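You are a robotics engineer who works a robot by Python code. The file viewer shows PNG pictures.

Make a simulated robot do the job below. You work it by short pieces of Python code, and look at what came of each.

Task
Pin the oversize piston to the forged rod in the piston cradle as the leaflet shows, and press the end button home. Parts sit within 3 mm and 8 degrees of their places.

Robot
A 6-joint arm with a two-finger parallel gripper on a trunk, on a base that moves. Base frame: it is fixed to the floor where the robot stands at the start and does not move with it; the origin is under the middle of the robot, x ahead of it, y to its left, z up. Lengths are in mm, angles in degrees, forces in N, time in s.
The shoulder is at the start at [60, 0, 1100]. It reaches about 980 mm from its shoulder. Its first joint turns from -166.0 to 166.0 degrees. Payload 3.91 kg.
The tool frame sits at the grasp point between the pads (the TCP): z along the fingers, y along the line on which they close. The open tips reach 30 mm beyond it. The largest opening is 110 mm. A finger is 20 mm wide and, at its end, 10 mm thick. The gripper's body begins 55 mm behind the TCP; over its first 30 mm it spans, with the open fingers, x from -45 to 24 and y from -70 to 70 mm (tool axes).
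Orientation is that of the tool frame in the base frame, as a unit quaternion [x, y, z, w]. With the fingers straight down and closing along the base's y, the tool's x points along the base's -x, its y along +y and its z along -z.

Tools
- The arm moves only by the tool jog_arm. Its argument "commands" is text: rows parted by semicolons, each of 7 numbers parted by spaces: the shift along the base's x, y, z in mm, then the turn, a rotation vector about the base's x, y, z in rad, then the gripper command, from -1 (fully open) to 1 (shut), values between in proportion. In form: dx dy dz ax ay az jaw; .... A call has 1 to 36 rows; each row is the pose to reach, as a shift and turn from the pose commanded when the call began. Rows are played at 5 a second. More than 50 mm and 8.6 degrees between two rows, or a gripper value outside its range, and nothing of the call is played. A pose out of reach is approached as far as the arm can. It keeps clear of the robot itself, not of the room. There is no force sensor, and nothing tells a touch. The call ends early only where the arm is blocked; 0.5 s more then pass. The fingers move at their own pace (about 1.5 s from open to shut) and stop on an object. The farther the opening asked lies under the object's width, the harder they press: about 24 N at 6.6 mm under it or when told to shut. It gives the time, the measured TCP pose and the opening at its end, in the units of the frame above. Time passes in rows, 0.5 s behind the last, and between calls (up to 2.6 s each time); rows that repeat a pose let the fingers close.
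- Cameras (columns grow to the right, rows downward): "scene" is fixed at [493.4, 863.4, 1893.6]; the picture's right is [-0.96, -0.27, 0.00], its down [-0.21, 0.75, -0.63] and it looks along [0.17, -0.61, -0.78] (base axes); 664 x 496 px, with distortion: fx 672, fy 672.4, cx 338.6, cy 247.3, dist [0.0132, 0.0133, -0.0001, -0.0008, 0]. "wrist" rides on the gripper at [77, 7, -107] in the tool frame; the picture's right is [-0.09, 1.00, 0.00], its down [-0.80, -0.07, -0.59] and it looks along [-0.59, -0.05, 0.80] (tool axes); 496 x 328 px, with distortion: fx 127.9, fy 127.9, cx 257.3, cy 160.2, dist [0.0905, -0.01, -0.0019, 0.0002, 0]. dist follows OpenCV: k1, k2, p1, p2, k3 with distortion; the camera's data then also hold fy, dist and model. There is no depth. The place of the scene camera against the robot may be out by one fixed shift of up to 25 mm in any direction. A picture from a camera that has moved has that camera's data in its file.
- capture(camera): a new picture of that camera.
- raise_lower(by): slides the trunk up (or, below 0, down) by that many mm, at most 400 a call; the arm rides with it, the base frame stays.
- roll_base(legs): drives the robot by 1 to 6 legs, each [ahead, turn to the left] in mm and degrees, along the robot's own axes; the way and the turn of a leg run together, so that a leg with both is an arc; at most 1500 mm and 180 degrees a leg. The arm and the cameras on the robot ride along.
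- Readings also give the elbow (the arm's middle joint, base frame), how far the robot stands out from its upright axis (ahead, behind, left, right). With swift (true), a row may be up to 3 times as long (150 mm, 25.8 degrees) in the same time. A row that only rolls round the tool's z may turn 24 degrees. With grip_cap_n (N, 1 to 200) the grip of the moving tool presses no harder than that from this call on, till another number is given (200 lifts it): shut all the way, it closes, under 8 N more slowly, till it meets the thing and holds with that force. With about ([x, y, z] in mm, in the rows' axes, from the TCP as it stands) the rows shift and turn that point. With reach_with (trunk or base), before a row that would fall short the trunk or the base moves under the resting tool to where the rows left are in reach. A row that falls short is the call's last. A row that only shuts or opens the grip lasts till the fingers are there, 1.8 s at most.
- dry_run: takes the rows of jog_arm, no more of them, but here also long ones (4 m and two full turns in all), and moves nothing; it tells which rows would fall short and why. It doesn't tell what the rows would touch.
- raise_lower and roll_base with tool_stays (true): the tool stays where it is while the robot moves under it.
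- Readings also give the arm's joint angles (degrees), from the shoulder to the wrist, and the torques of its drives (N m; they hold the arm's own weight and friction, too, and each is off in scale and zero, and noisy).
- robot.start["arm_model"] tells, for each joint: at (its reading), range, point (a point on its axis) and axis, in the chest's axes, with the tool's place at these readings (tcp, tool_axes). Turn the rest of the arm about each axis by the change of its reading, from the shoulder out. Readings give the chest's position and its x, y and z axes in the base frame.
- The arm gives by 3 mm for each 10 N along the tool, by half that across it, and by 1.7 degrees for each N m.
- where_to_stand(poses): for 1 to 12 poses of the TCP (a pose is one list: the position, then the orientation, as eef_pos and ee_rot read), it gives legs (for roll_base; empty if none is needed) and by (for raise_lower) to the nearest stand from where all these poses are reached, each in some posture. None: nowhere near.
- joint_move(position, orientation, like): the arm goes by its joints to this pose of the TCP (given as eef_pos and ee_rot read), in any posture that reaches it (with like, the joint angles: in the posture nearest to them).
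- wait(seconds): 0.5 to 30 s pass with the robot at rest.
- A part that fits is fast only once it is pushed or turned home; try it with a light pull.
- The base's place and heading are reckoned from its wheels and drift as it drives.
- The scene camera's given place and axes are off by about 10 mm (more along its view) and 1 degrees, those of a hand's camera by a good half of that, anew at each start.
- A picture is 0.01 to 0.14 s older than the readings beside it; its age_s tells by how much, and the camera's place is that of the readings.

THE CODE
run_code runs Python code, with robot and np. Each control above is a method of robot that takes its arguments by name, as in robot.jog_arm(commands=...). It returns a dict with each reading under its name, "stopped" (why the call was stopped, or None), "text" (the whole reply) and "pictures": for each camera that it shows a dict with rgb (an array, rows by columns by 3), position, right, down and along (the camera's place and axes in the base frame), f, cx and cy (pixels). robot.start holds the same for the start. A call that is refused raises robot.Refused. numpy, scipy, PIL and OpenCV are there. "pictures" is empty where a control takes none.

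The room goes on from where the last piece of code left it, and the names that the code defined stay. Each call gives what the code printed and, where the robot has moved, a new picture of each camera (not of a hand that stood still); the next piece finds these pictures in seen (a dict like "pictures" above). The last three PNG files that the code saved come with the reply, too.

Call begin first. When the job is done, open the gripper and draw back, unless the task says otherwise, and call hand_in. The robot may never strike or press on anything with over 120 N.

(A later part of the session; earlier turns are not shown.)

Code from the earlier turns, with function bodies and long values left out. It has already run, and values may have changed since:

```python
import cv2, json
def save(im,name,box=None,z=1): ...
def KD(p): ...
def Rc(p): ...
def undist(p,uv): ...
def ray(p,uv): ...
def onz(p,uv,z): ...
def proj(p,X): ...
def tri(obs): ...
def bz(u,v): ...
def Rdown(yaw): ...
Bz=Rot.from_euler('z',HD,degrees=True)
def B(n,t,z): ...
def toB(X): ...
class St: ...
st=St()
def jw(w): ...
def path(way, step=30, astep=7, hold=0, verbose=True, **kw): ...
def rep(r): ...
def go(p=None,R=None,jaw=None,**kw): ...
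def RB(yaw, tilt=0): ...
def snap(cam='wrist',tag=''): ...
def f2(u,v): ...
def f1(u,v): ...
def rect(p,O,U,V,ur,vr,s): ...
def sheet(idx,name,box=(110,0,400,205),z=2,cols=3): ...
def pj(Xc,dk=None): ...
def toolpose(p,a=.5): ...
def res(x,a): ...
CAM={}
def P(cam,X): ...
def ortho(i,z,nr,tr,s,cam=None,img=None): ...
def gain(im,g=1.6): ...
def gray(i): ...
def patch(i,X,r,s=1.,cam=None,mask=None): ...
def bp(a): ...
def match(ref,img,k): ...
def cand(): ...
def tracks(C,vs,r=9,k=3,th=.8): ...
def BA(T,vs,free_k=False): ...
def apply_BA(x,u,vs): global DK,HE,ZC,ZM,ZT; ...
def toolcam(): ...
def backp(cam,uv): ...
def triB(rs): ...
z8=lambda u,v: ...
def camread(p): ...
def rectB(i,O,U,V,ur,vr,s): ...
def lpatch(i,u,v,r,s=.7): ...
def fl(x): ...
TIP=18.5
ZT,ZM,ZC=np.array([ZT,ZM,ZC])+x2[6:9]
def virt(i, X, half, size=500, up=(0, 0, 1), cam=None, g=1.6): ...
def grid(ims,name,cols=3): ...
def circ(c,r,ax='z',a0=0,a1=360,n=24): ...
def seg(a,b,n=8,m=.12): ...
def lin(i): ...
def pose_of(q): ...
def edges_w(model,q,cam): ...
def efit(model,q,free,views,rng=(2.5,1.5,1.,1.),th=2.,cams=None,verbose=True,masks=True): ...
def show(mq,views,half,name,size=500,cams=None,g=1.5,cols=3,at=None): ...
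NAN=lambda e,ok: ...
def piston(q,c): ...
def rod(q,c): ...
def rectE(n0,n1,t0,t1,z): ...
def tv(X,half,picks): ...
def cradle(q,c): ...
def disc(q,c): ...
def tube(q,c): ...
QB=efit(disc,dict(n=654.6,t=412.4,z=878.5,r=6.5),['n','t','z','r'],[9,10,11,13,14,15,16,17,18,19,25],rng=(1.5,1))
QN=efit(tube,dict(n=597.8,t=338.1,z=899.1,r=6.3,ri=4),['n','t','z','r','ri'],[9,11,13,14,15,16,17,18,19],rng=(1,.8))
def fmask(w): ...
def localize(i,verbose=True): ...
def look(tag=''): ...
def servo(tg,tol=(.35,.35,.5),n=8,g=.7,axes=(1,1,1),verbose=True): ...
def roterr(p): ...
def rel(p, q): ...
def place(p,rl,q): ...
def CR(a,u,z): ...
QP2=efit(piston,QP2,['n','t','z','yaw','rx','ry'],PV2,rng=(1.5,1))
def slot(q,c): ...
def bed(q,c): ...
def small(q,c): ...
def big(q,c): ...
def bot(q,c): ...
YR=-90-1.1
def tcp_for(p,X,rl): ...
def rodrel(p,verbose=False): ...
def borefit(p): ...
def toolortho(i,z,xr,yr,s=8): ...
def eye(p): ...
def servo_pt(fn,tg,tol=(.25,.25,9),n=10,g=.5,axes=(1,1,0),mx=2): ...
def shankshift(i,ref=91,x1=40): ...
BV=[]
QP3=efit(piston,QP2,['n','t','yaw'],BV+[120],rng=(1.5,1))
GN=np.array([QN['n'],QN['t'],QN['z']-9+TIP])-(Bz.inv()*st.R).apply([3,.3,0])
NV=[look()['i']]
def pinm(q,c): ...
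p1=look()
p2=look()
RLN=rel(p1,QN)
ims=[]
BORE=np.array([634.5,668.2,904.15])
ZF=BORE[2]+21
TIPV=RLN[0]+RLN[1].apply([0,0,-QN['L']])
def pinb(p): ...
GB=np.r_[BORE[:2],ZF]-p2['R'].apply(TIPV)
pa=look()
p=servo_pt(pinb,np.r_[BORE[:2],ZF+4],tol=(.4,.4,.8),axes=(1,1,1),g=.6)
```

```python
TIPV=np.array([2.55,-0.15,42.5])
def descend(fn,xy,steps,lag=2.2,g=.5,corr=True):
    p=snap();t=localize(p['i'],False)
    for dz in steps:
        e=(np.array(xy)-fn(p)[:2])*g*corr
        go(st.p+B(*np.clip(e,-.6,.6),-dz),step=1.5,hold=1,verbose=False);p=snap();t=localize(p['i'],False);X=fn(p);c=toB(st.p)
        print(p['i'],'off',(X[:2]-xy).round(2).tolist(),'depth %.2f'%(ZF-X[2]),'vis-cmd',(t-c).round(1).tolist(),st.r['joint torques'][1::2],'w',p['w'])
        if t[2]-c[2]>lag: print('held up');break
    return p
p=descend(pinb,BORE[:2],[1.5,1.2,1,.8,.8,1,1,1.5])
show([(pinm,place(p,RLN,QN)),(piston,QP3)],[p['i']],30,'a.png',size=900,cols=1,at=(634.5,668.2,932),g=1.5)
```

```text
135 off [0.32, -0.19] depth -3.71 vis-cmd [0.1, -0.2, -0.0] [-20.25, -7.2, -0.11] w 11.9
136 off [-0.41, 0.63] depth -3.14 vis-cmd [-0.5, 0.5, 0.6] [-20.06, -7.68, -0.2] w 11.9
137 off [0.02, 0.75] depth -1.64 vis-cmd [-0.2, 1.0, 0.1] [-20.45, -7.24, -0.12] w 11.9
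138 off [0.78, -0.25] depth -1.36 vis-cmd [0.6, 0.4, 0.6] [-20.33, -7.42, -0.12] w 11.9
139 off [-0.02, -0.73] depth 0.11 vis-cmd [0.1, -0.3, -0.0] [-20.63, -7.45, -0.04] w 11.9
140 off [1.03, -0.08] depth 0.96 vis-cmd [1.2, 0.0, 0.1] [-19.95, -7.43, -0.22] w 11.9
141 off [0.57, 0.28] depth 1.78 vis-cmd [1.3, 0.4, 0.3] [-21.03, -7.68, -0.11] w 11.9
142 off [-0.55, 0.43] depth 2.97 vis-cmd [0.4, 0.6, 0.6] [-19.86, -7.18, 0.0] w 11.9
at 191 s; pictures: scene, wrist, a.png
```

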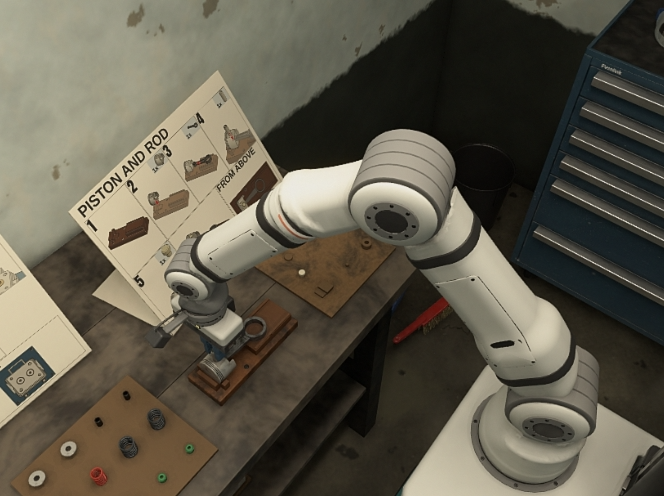

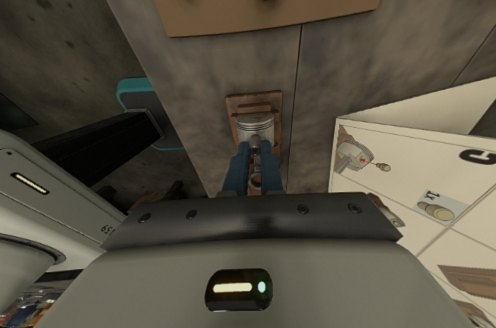

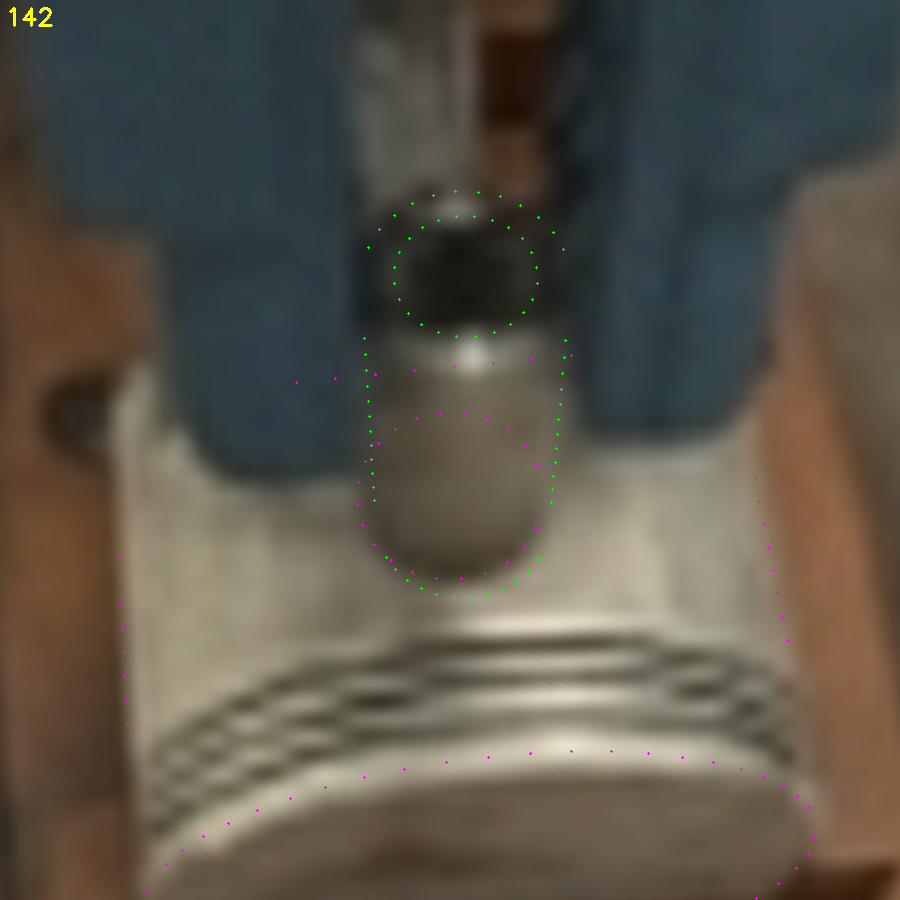

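```python
p=descend(pinb,BORE[:2],[2.5,2.5,2,1.5,1.5,1,1,1.5,1.5,2,1.5],g=.25)
efit(piston,QP3,['n','t'],[p['i']],rng=(1.5,1))
show([(pinm,place(p,RLN,QN)),(piston,QP3)],[p['i']],40,'a.png',size=900,cols=1,at=(634.5,668.2,922),g=1.5)
```

```text
144 off [-0.29, -0.75] depth 4.93 vis-cmd [0.5, -0.4, 1.2] [-20.2, -7.02, -0.21] w 11.9
145 off [0.12, -0.61] depth 7.26 vis-cmd [0.9, -0.5, 1.3] [-20.3, -7.49, -0.24] w 11.9
146 off [-1.15, -0.24] depth 8.99 vis-cmd [-0.4, -0.2, 1.6] [-19.98, -7.27, 0.07] w 11.9
147 off [-0.28, 0.25] depth 11.25 vis-cmd [0.3, 0.2, 0.8] [-20.62, -7.79, -0.28] w 11.9
148 off [0.41, -0.52] depth 11.66 vis-cmd [0.9, -0.5, 1.9] [-20.69, -7.1, -0.28] w 11.9
149 off [0.02, 0.18] depth 13.05 vis-cmd [0.6, 0.0, 1.5] [-20.6, -7.04, -0.18] w 11.9
150 off [0.1, 0.13] depth 14.31 vis-cmd [0.6, 0.0, 1.3] [-20.42, -7.17, -0.24] w 11.9
151 off [0.25, 0.32] depth 16.74 vis-cmd [0.8, 0.3, 0.3] [-20.75, -7.04, -0.26] w 11.9
152 off [-0.38, 0.26] depth 18.23 vis-cmd [0.2, 0.3, 0.4] [-20.1, -7.26, 0.01] w 11.9
153 off [-0.3, 0.31] depth 19.96 vis-cmd [0.2, 0.4, 0.6] [-20.59, -6.97, -0.25] w 11.9
154 off [-0.47, 0.57] depth 21.44 vis-cmd [-0.1, 0.7, 0.6] [-20.71, -7.29, -0.15] w 11.9
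n=634.18(0.11) t=667.10(0.10) | n 63 med 0.18
at 199 s; pictures: scene, wrist, a.png
```

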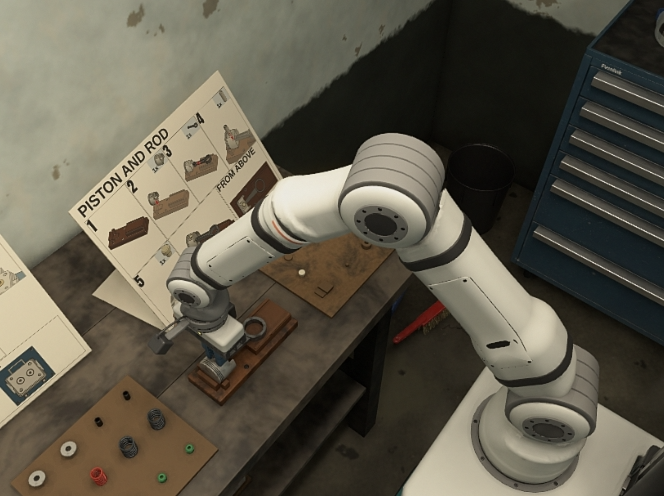

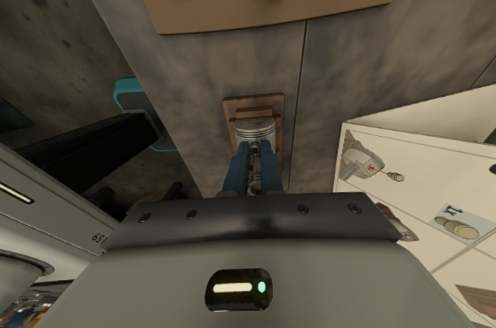

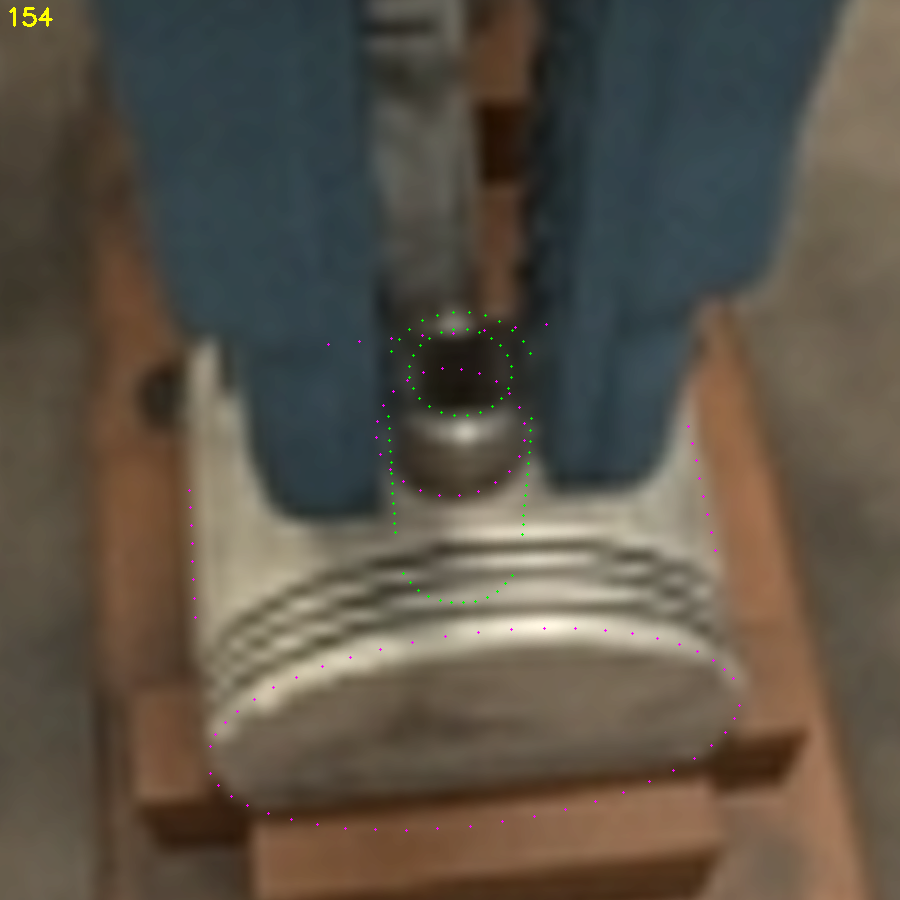

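```python
go(jaw=jw(24),hold=4);pa=look()
go(st.p+[0,0,25],step=5,hold=1,verbose=False);pb=look()
grid([virt(p['i'],(634.5,668.2,922),35,700,g=1.5)[0] for p in (pa,pb)],'a.png',2)
```

```text
t 200.3 B [633.4 667.1 945.6] errB [-0.7  1.6  0. ] rot err [-0.1 -0.2  0.2] w 24.1 q [-20.1, 33.2, 0.0, 107.6, -0.2, 39.1, 110.9] tau [-0.4, -20.59, 0.92, -6.81, -0.09, -0.06, -0.01]
view 155 tcp [634.3, 666.46, 946.17] vis-read [0.94, -0.69, 0.57] rot vs cmd [-0.12, -0.18, 0.18] n 81 w 24.1
view 156 tcp [633.82, 665.99, 972.05] vis-read [1.1, -0.59, 0.75] rot vs cmd [-0.13, -0.19, 0.2] n 79 w 24.1
at 202 s; pictures: scene, wrist, a.png
```

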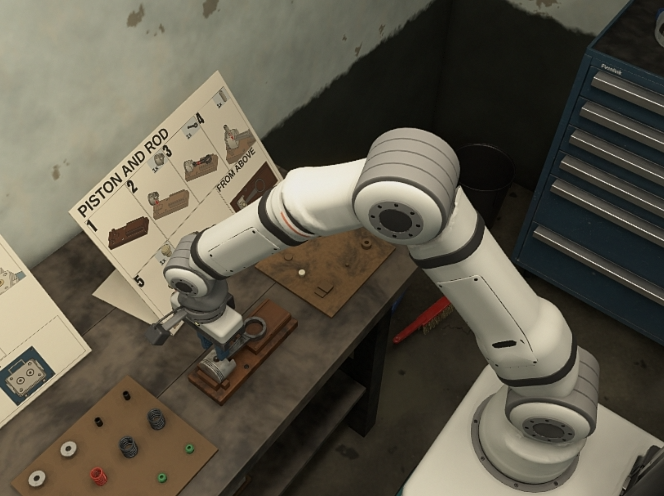

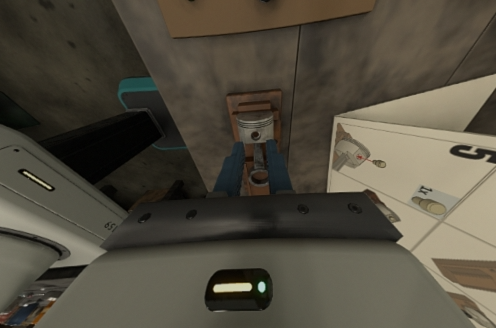

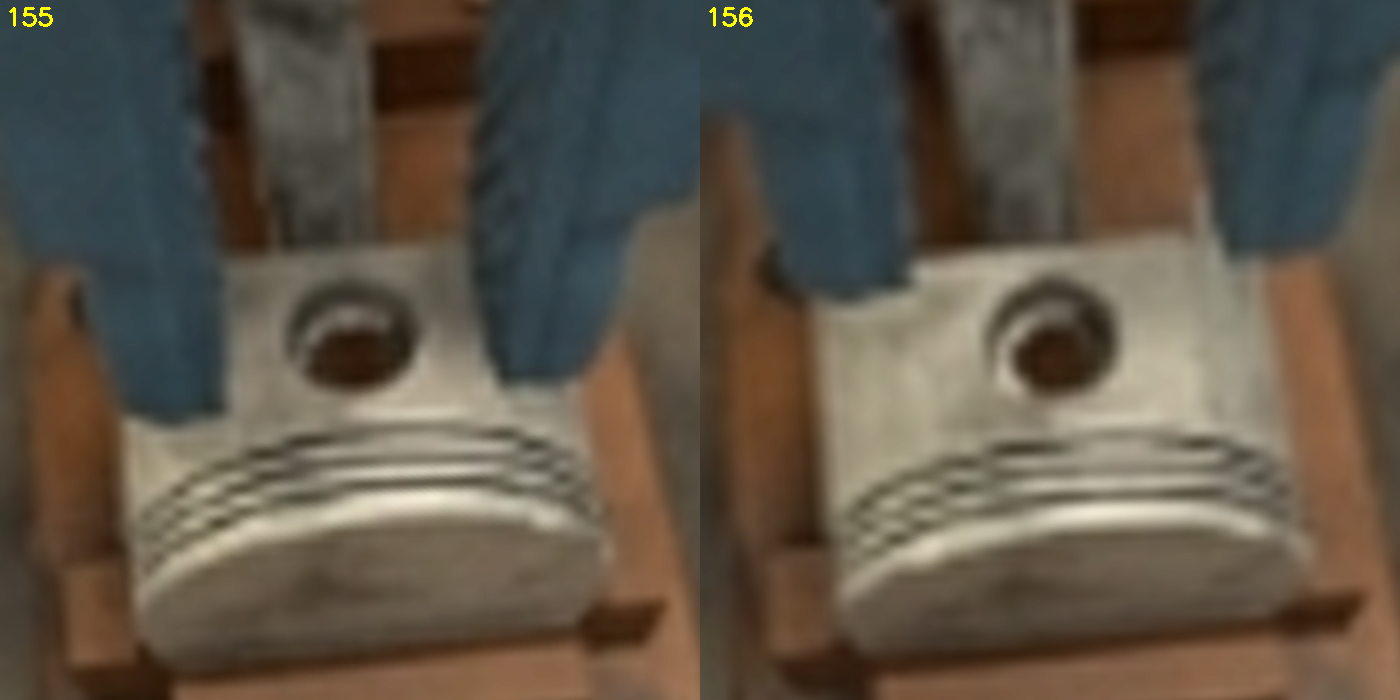

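```python
PV3=[156]
for n,t,z,y in [(625,592,950,YR),(600,592,950,YR),(655,610,950,YR),(625,570,950,YR)]:
    go(B(n,t,z),RB(y),jaw=jw(80),hold=2,astep=8,verbose=False);PV3.append(look()['i'])
QP4=efit(piston,QP3,['n','t','yaw'],PV3[1:],rng=(1.5,1))
qd=efit(disc,dict(n=BORE[0],t=BORE[1],z=ZF,r=6.5),['n','t','z','r'],PV3,rng=(1.2,1))
qpn=efit(disc,dict(n=BORE[0],t=BORE[1],z=ZF-4.5,r=4.2),['n','t','z','r'],PV3,rng=(1.2,1))
qg=efit(big,dict(n=BORE[0]-1.85,t=BORE[1]-92.3,z=911.1,yaw=1.1,Ri=16.8,Ro=21.73),['n','t'],PV3[1:],rng=(1.5,1))
show([(disc,qd),(disc,qpn)],PV3,14,'a.png',size=400,g=1.2)
```

```text
view 157 tcp [625.26, 590.66, 950.62] vis-read [0.33, 0.34, 0.42] rot vs cmd [-0.0, -0.09, 0.14] n 105 w 80.4
view 158 tcp [597.64, 591.03, 951.24] vis-read [0.6, 0.84, -0.26] rot vs cmd [-0.03, -0.19, 0.14] n 118 w 80.4
view 159 tcp [654.1, 610.13, 950.2] vis-read [0.38, -0.44, 0.1] rot vs cmd [-0.07, -0.08, 0.15] n 89 w 80.4
view 160 tcp [625.4, 570.97, 951.53] vis-read [-0.01, -0.4, -0.77] rot vs cmd [-0.12, -0.19, 0.19] n 107 w 80.4
n=634.30(0.04) t=668.53(0.02) yaw=1.07(0.12) | n 254 med 0.16
n=634.24(0.05) t=668.35(0.04) z=925.13(0.25) r=6.58(0.04) | n 108 med 0.12
n=634.12(0.05) t=668.63(0.04) z=920.86(0.27) r=4.47(0.03) | n 120 med 0.16
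n=632.50(0.06) t=577.13(0.07) | n 261 med 0.20
at 206 s; pictures: scene, wrist, a.png
```

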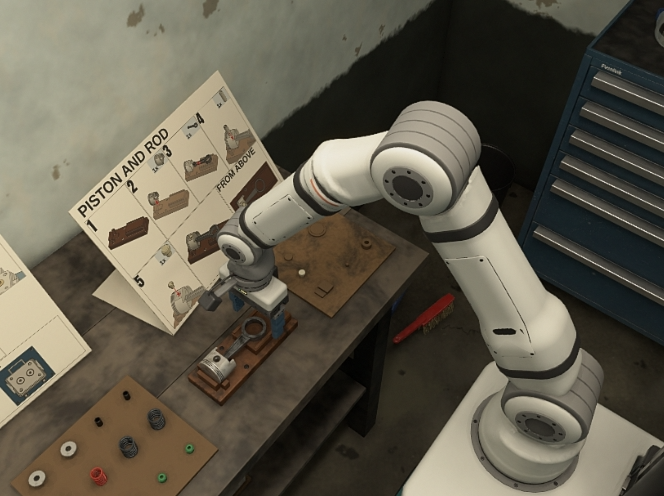

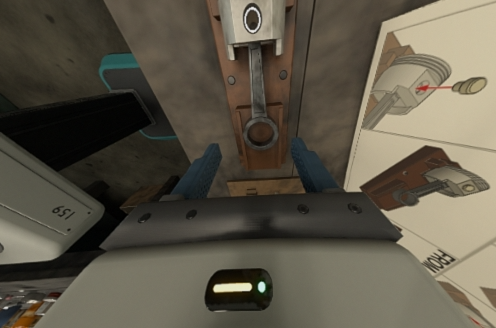

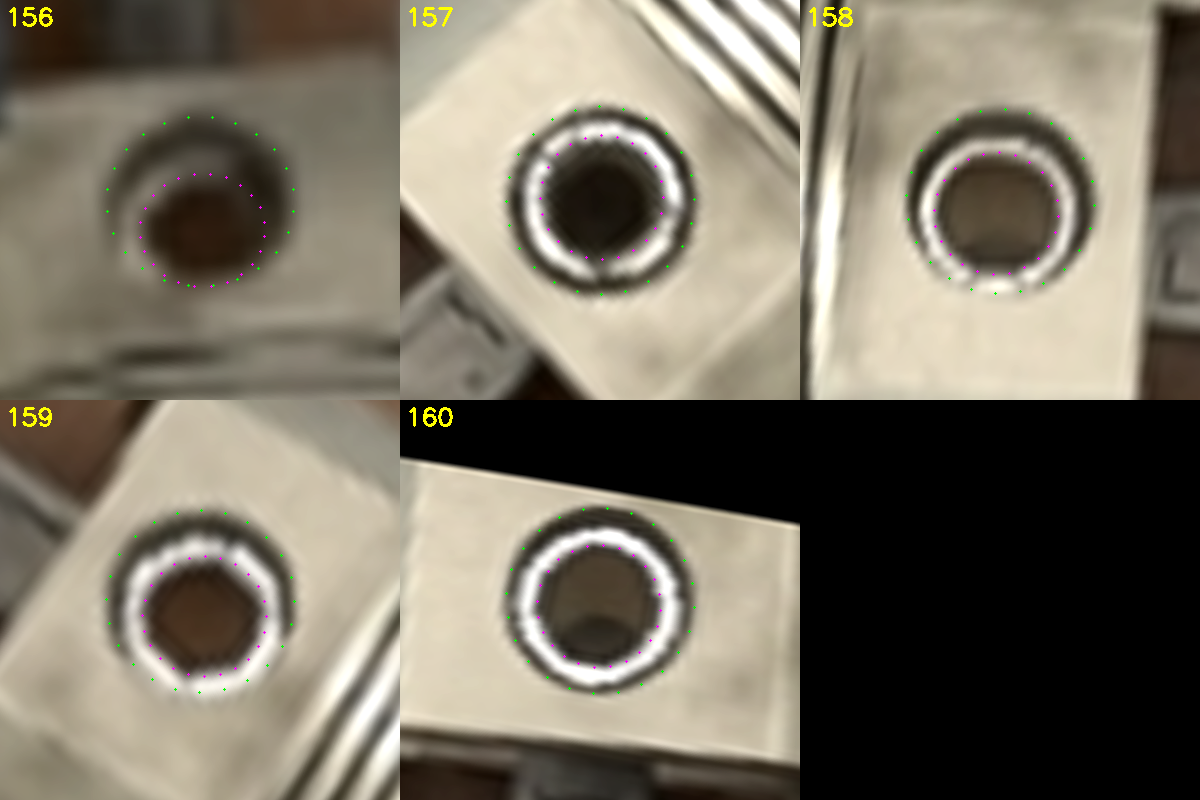

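```python
BORE=np.array([634.25,668.45,904.15])
Rt=Bz.inv()*st.R
GK=np.array([QB['n'],QB['t'],QB['z']-4.3+TIP])-Rt.apply([3,0,0]);print(GK)
path([(B(640,540,965),None,None),(B(GK[0],GK[1]+45,940),None,None)],step=25,hold=0,verbose=False)
go(B(GK[0],GK[1]+45,900),step=8,hold=1,verbose=False);KV=[look()['i']]
go(B(GK[0],GK[1]+45,915),step=8,hold=0,verbose=False)
go(B(GK[0],GK[1],915),jaw=jw(32),step=15,hold=2,verbose=False);p=servo(GK+[0,0,22],tol=(1,1,1.5));KV.append(p['i'])
go(st.p+[0,0,-22],step=4,hold=1,verbose=False);p=servo(GK,tol=(.4,.6,.5),g=.6);KV.append(p['i'])
def btn(q,c):
    ph=np.degrees(np.arctan2(c[1],c[0]))
    return [circ((0,0,0),q['r']),circ((0,0,-q['h']),q['r'],a0=ph-70,a1=ph+70,n=12),circ((0,0,-12),q['rs'],a0=ph-60,a1=ph+60,n=8)]
QB.update(h=6,rs=4,yaw=0,rx=0,ry=0)
show([(btn,QB)],KV+[25,50,52],14,'a.png',size=500,g=1.8,at=(654.6,412.2,873))
```

```text
[654.5 409.2 893. ]
view 161 tcp [654.73, 454.13, 899.99] vis-read [1.45, -0.1, -0.61] rot vs cmd [-0.1, -0.17, 0.15] n 94 w 80.4
   162 err [-0.18, -0.01, -3.6] cmd-tg [-0.0, -0.0, -0.0]
   163 err [-0.6, -0.02, 0.19] cmd-tg [-0.1, -0.0, -2.5]
   164 err [-0.32, -0.67, 0.91] cmd-tg [-0.1, -0.0, -2.5]
   165 err [0.41, 0.06, 0.44] cmd-tg [-0.3, -0.4, -2.0]
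   166 err [-0.4, 0.76, -0.5] cmd-tg [-0.1, -0.4, -1.7]
   167 err [0.1, 0.0, -0.18] cmd-tg [-0.3, 0.1, -2.0]
at 215 s; pictures: scene, wrist, a.png
```

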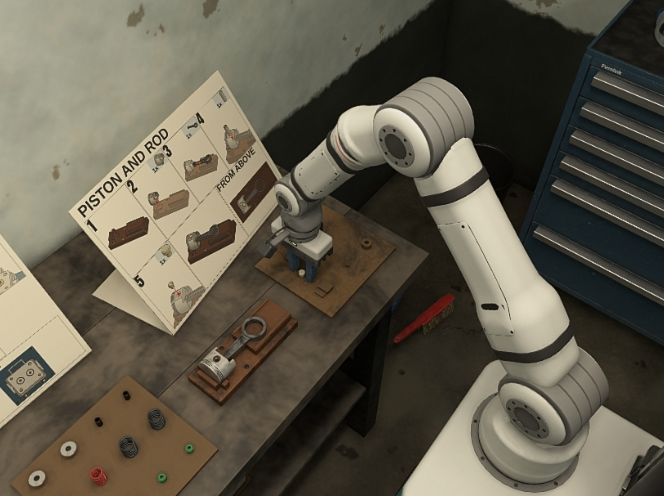

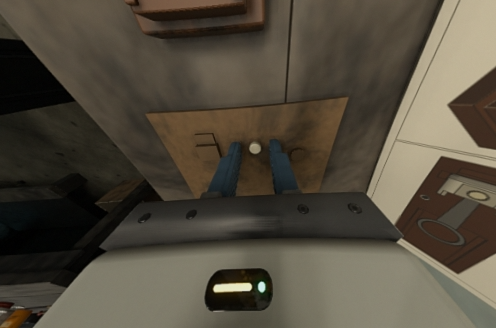

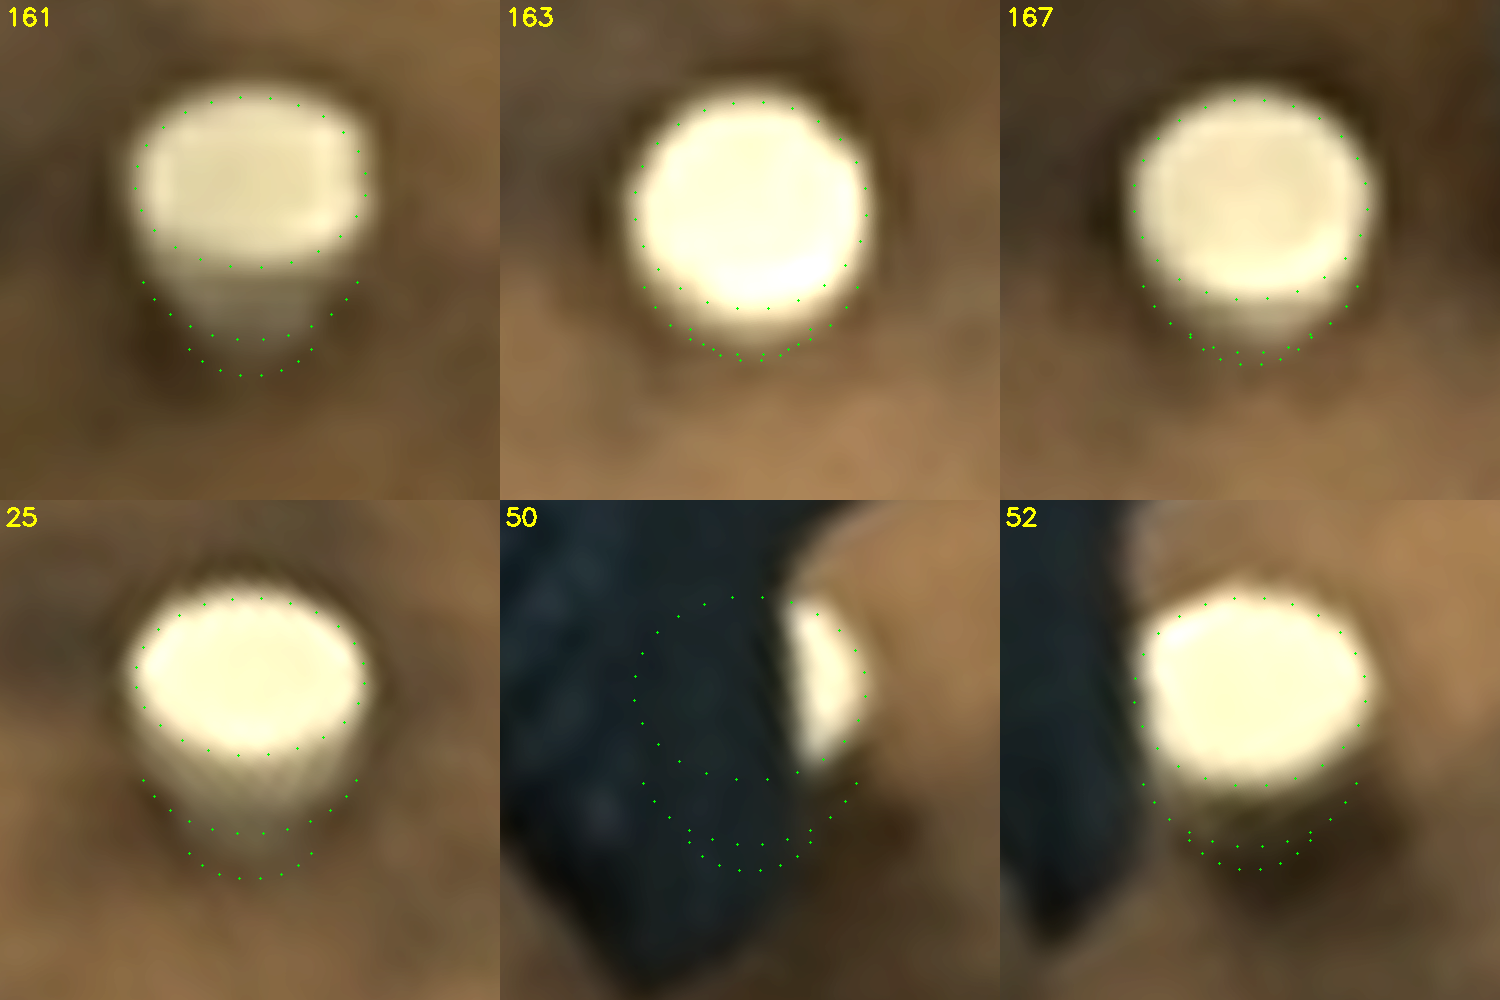

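```python
c0=st.p.copy()
for dz in (4,1.5,1,1,1,1,1,1):
    go(st.p+[0,0,-dz],step=1.5,hold=1,verbose=False);p=snap();t=localize(p['i'],False);c=toB(st.p)
    print(p['i'],'tcp z %.2f'%t[2],'above mat %.2f'%(t[2]-ZM),'cmd %.2f'%c[2],st.r['joint torques'][1::2])
    if t[2]-c[2]>3.8: break
go(c0+[0,0,1],step=2,hold=1)
```

```text
168 tcp z 888.07 above mat 21.25 cmd 886.99 [-20.92, -6.41, -0.11]
169 tcp z 888.05 above mat 21.23 cmd 885.49 [-19.04, -5.48, -0.28]
170 tcp z 888.00 above mat 21.18 cmd 884.49 [-18.07, -4.82, -0.48]
171 tcp z 887.96 above mat 21.14 cmd 883.49 [-16.95, -4.3, -0.58]
t 219.0 B [653.7 408.8 892. ] errB [-0.5 -0.5  0. ] rot err [ 0.2 -0.   0.2] w 31.8 q [9.2, 38.7, 0.0, 108.7, 0.4, 32.5, 81.1] tau [-0.62, -21.74, 0.79, -6.43, -0.05, -0.07, 0.01]
at 219 s; pictures: scene, wrist
```

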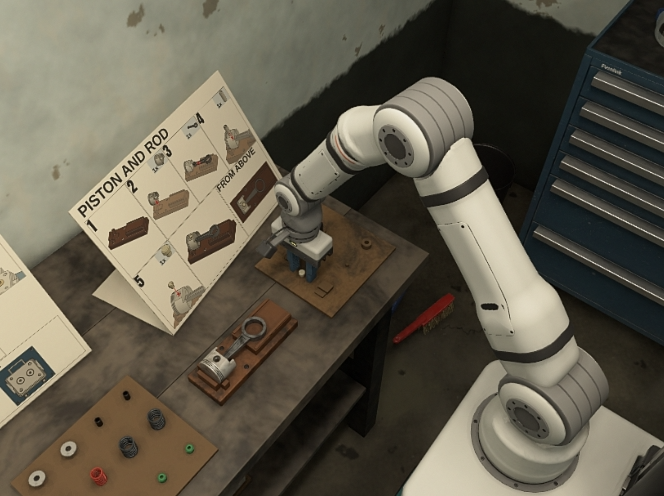

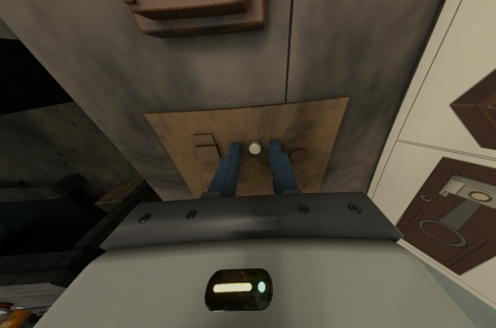

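```python
TIPC=21.2
GK[2]=894.3
go(jaw=jw(18),hold=1,verbose=False)
p=servo(GK,tol=(.3,.7,.35),g=.6,n=10);pa=p
go(jaw=1,hold=5,grip_cap_n=16);p1=look()
go(st.p+[0,0,15],step=3,hold=1);p2=look()
RLK=rel(p1,QB);print(RLK[0])
ims=[]
QB.update(h=5)
for p,q in ((pa,QB),(p1,QB),(p2,place(p2,RLK,QB))):
    im,to,_=virt(p['i'],pose_of(q)[1]-[0,0,5],20,600,g=1.5)
    for v in to(edges_w(btn,q,CAM[p['i']])[0]): cv2.circle(im,tuple(np.round(v).astype(int)),1,(0,255,0),-1)
    ims.append(im)
    print(rel(p,efit(disc,q,['n','t'],[p['i']],rng=(1,1),masks=False,verbose=False))[0].round(2).tolist())
grid(ims,'a.png')
```

```text
172 err [-0.43, 0.14, 2.31] cmd-tg [-0.3, 0.1, -2.3]
   173 err [0.2, 0.73, 0.78] cmd-tg [-0.6, 0.2, -0.9]
   174 err [0.6, -0.08, -0.1] cmd-tg [-0.4, 0.6, -0.5]
   175 err [0.52, -0.09, 0.2] cmd-tg [-0.1, 0.6, -0.5]
   176 err [-1.37, 0.11, 0.4] cmd-tg [0.2, 0.5, -0.4]
   177 err [0.35, -0.19, -0.46] cmd-tg [-0.6, 0.6, -0.2]
   178 err [0.04, -0.09, -0.43] cmd-tg [-0.4, 0.5, -0.4]
   179 err [0.13, -0.51, 0.02] cmd-tg [-0.4, 0.4, -0.7]
t 226.0 B [653.9 409.5 894.1] errB [-0.2 -0.2  0.5] rot err [ 0.2 -0.   0.2] w 12.0 q [9.1, 38.5, 0.0, 108.6, 0.4, 32.8, 81.2] tau [-0.39, -21.45, 0.9, -6.15, -0.1, -0.17, 0.0]
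view 180 tcp [654.76, 409.69, 894.07] vis-read [0.83, 0.23, -0.03] rot vs cmd [0.13, -0.06, 0.16] n 113 w 12.0
t 227.4 B [653.5 409.4 910.2] errB [-0.6 -0.2  1.6] rot err [ 0.2 -0.   0.2] w 12.0 q [9.2, 36.7, 0.0, 108.7, 0.4, 34.6, 81.1] tau [-0.56, -21.34, 0.67, -6.61, -0.1, -0.05, 0.02]
view 181 tcp [654.32, 408.93, 909.95] vis-read [0.79, -0.47, -0.25] rot vs cmd [0.11, -0.07, 0.18] n 122 w 12.0
[ 2.5 -0.2 15.3]
[2.37, 0.1, 15.48]
[2.35, -0.11, 15.27]
[2.41, -0.25, 15.27]
at 227 s; pictures: scene, wrist, a.png
```

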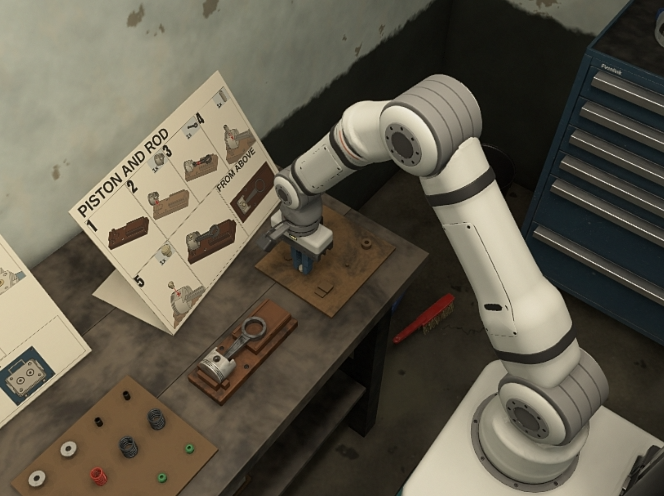

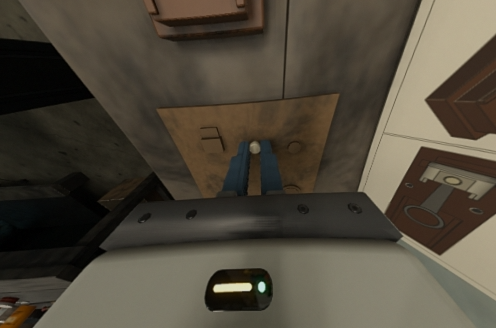

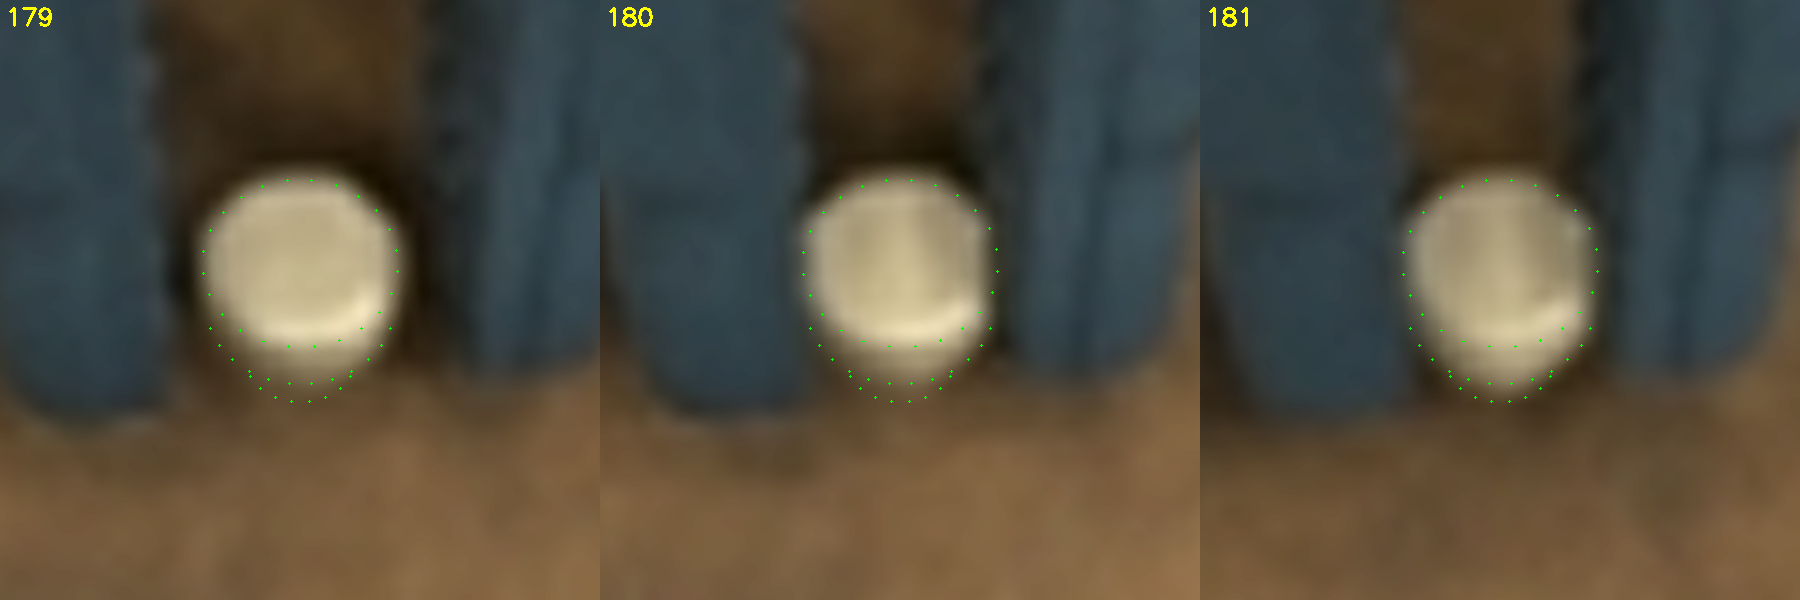

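```python
KB=np.array([2.45,-.2,27.3])
def kb(p): return p['tcp']+p['R'].apply(KB)
XY=np.array([634.2,668.5])
GB=np.r_[XY,ZF]-p2['R'].apply(KB);print(GB)
path([(B(654.5,409.5,975),None,None),(B(GB[0],GB[1],975),None,None)],step=22,hold=1);pa=look()
go(B(*(GB+[0,0,5])),step=5,hold=1,verbose=False)
p=servo_pt(kb,np.r_[XY,ZF+4],tol=(.4,.4,1),axes=(1,1,1),g=.5);print(roterr(p).round(2).tolist())
p=descend(kb,XY,[2,2,1.5,1],g=.4)
show([(btn,place(p,RLK,QB)),(piston,QP4)],[pa['i'],p['i']][1:],25,'a.png',size=800,cols=1,at=(634.2,668.5,928),g=1.4)
```

```text
[634.3 666.  952.4]
t 231.0 B [632.6 666.5 975.5] errB [-1.7  0.5  0.5] rot err [0.2 0.  0.2] w 12.0 q [-20.1, 30.3, 0.0, 107.0, 0.2, 42.6, 110.6] tau [-0.03, -19.84, 0.75, -7.46, -0.04, -0.19, -0.03]
view 182 tcp [633.77, 666.64, 975.22] vis-read [1.14, 0.1, -0.28] rot vs cmd [0.15, -0.07, 0.2] n 84 w 12.0
   183 err [-0.7, 0.03, -1.85] cmd [634.3 666.  957.4]
   184 err [-0.38, -0.99, -0.28] cmd [634.  666.  956.5]
   185 err [-0.16, 0.63, -0.16] cmd [633.8 665.5 956.4]
   186 err [-0.45, -0.99, -0.96] cmd [633.7 665.8 956.3]
   187 err [0.04, -0.36, 0.34] cmd [633.5 665.3 955.8]
[0.26, -0.05, 0.19]
189 off [0.08, 0.31] depth -2.11 vis-cmd [0.9, 1.1, 0.7] [-20.67, -7.1, -0.17] w 12.0
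190 off [0.11, -0.96] depth -0.48 vis-cmd [0.9, -0.1, 1.1] [-20.15, -7.27, -0.2] w 12.0
191 off [0.62, -0.51] depth 1.88 vis-cmd [1.5, -0.0, 0.2] [-20.45, -6.83, -0.17] w 12.0
192 off [-0.58, -0.17] depth 2.20 vis-cmd [0.5, 0.1, 0.9] [-20.94, -6.71, -0.17] w 12.0
at 237 s; pictures: scene, wrist, a.png
```

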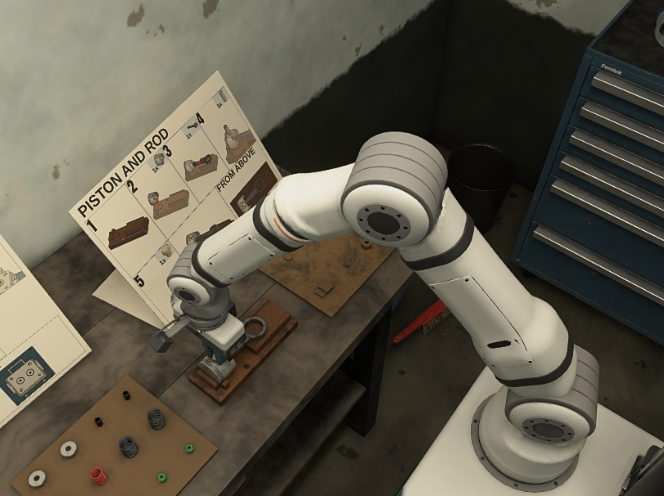

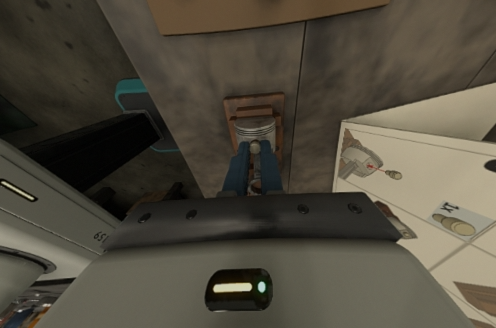

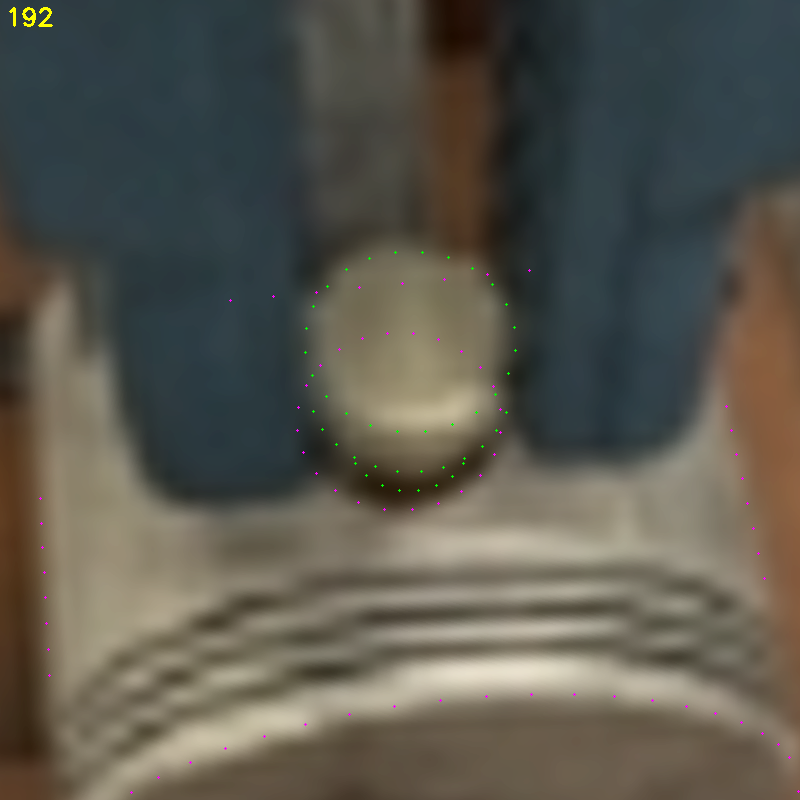

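```python
KB=np.array([2.3,-.05,27.3])
p=descend(kb,XY,[.8],g=.5)
p=servo_pt(kb,np.r_[XY,ZF-3],tol=(.3,.3,9),axes=(1,1,0),g=.5,n=8)
p=descend(kb,XY,[1,.8,.8,.8,.7],g=.35,lag=1.9)
show([(btn,place(p,RLK,QB)),(piston,QP4)],[p['i']],25,'a.png',size=800,cols=1,at=(634.2,668.5,928),g=1.4)
```

```text
194 off [-0.18, -0.16] depth 3.43 vis-cmd [0.6, 0.1, 0.5] [-20.56, -7.19, -0.15] w 12.0
   195 err [0.17, 0.1, 0.35] cmd [633.4 665.8 948.5]
197 off [0.47, -1.02] depth 3.75 vis-cmd [1.2, -0.8, 1.2] [-20.47, -7.33, -0.08] w 12.0
198 off [0.11, -0.2] depth 5.08 vis-cmd [1.0, -0.3, 0.6] [-20.87, -6.84, -0.13] w 12.0
199 off [0.07, -0.21] depth 6.24 vis-cmd [1.0, -0.4, 0.3] [-20.54, -7.02, -0.21] w 12.0
200 off [0.02, -0.56] depth 6.42 vis-cmd [0.9, -0.9, 0.9] [-19.71, -5.49, 0.06] w 12.0
201 off [0.09, -0.35] depth 6.48 vis-cmd [1.0, -0.8, 1.5] [-19.1, -6.23, -0.09] w 12.0
at 240 s; pictures: scene, wrist, a.png
```

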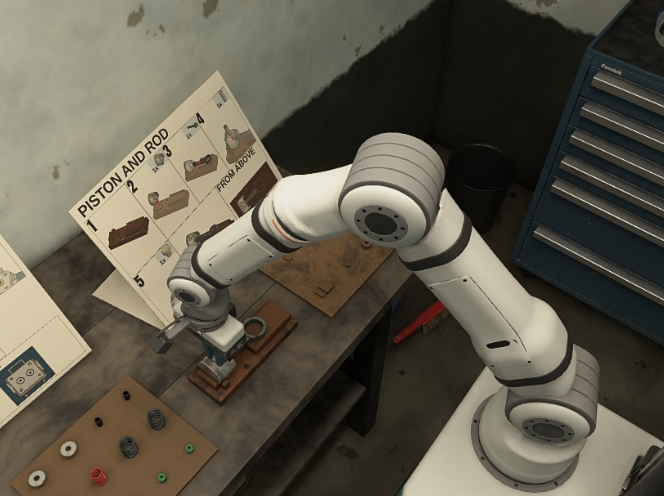

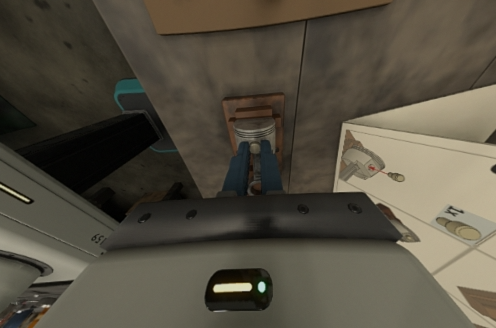

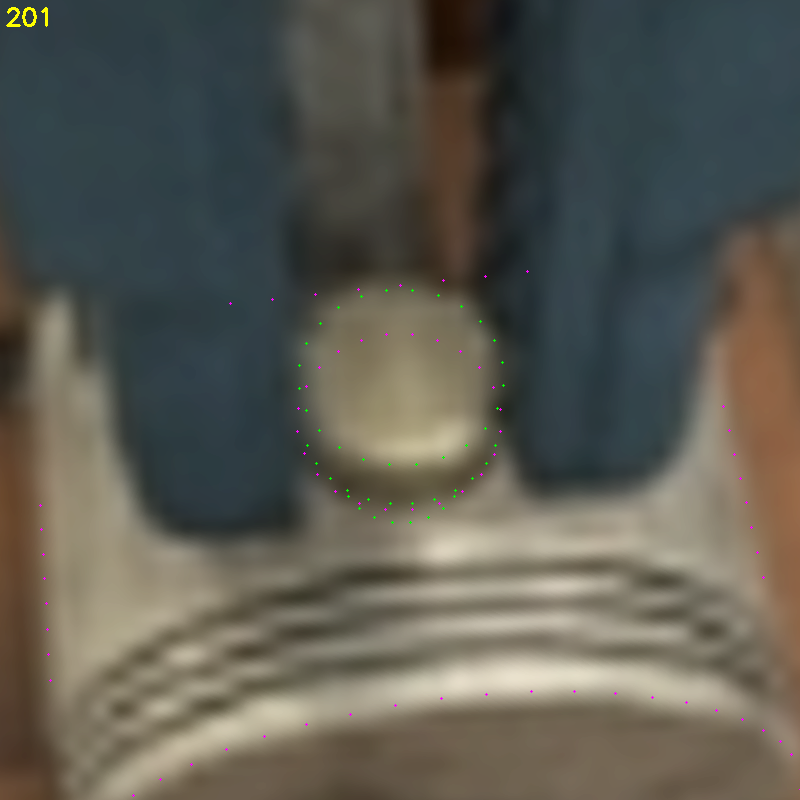

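```python
ZTOUCH=p['tcp'][2];print(ZTOUCH)
go(st.p+[0,0,1.3],hold=1,verbose=False)
go(jaw=jw(22),hold=4,verbose=False);KV2=[look()['i']]
go(st.p+[0,0,18],step=4,hold=1,verbose=False);KV2.append(look()['i'])
for n,t,z in [(625,592,955),(595,610,955),(660,625,955),(634,700,958)]:
    go(B(n,t,z+8 if len(KV2)==2 else z),jaw=jw(70),hold=2,verbose=False);KV2.append(look()['i'])
qk=efit(disc,dict(n=XY[0],t=XY[1],z=ZF+3.5,r=6.2),['n','t','z','r'],KV2,rng=(2,1.2,1))
show([(disc,qk),(disc,qd)],KV2,16,'a.png',size=500,g=1.1)
```

```text
945.9637981222661
view 202 tcp [633.87, 666.5, 946.14] vis-read [0.29, -0.63, -0.26] rot vs cmd [0.25, -0.06, 0.21] n 82 w 22.0
view 203 tcp [634.35, 666.8, 964.96] vis-read [0.52, -0.53, 0.16] rot vs cmd [0.18, -0.13, 0.16] n 79 w 22.0
view 204 tcp [626.02, 592.1, 963.43] vis-read [-0.35, 0.25, 0.13] rot vs cmd [0.18, -0.02, 0.24] n 107 w 70.4
view 205 tcp [596.8, 609.53, 957.15] vis-read [1.0, 0.38, -0.25] rot vs cmd [0.07, -0.08, 0.23] n 102 w 70.4
view 206 tcp [661.93, 626.21, 954.67] vis-read [0.59, -0.47, -0.63] rot vs cmd [0.22, 0.12, 0.23] n 81 w 70.4
view 207 tcp [635.81, 699.44, 959.19] vis-read [1.69, 0.4, -0.01] rot vs cmd [0.26, -0.04, 0.18] n 27 w 70.4
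n=634.30(0.05) t=668.38(0.06) z=926.45(0.18) r=5.63(0.04) | n 148 med 0.11
at 248 s; pictures: scene, wrist, a.png
```

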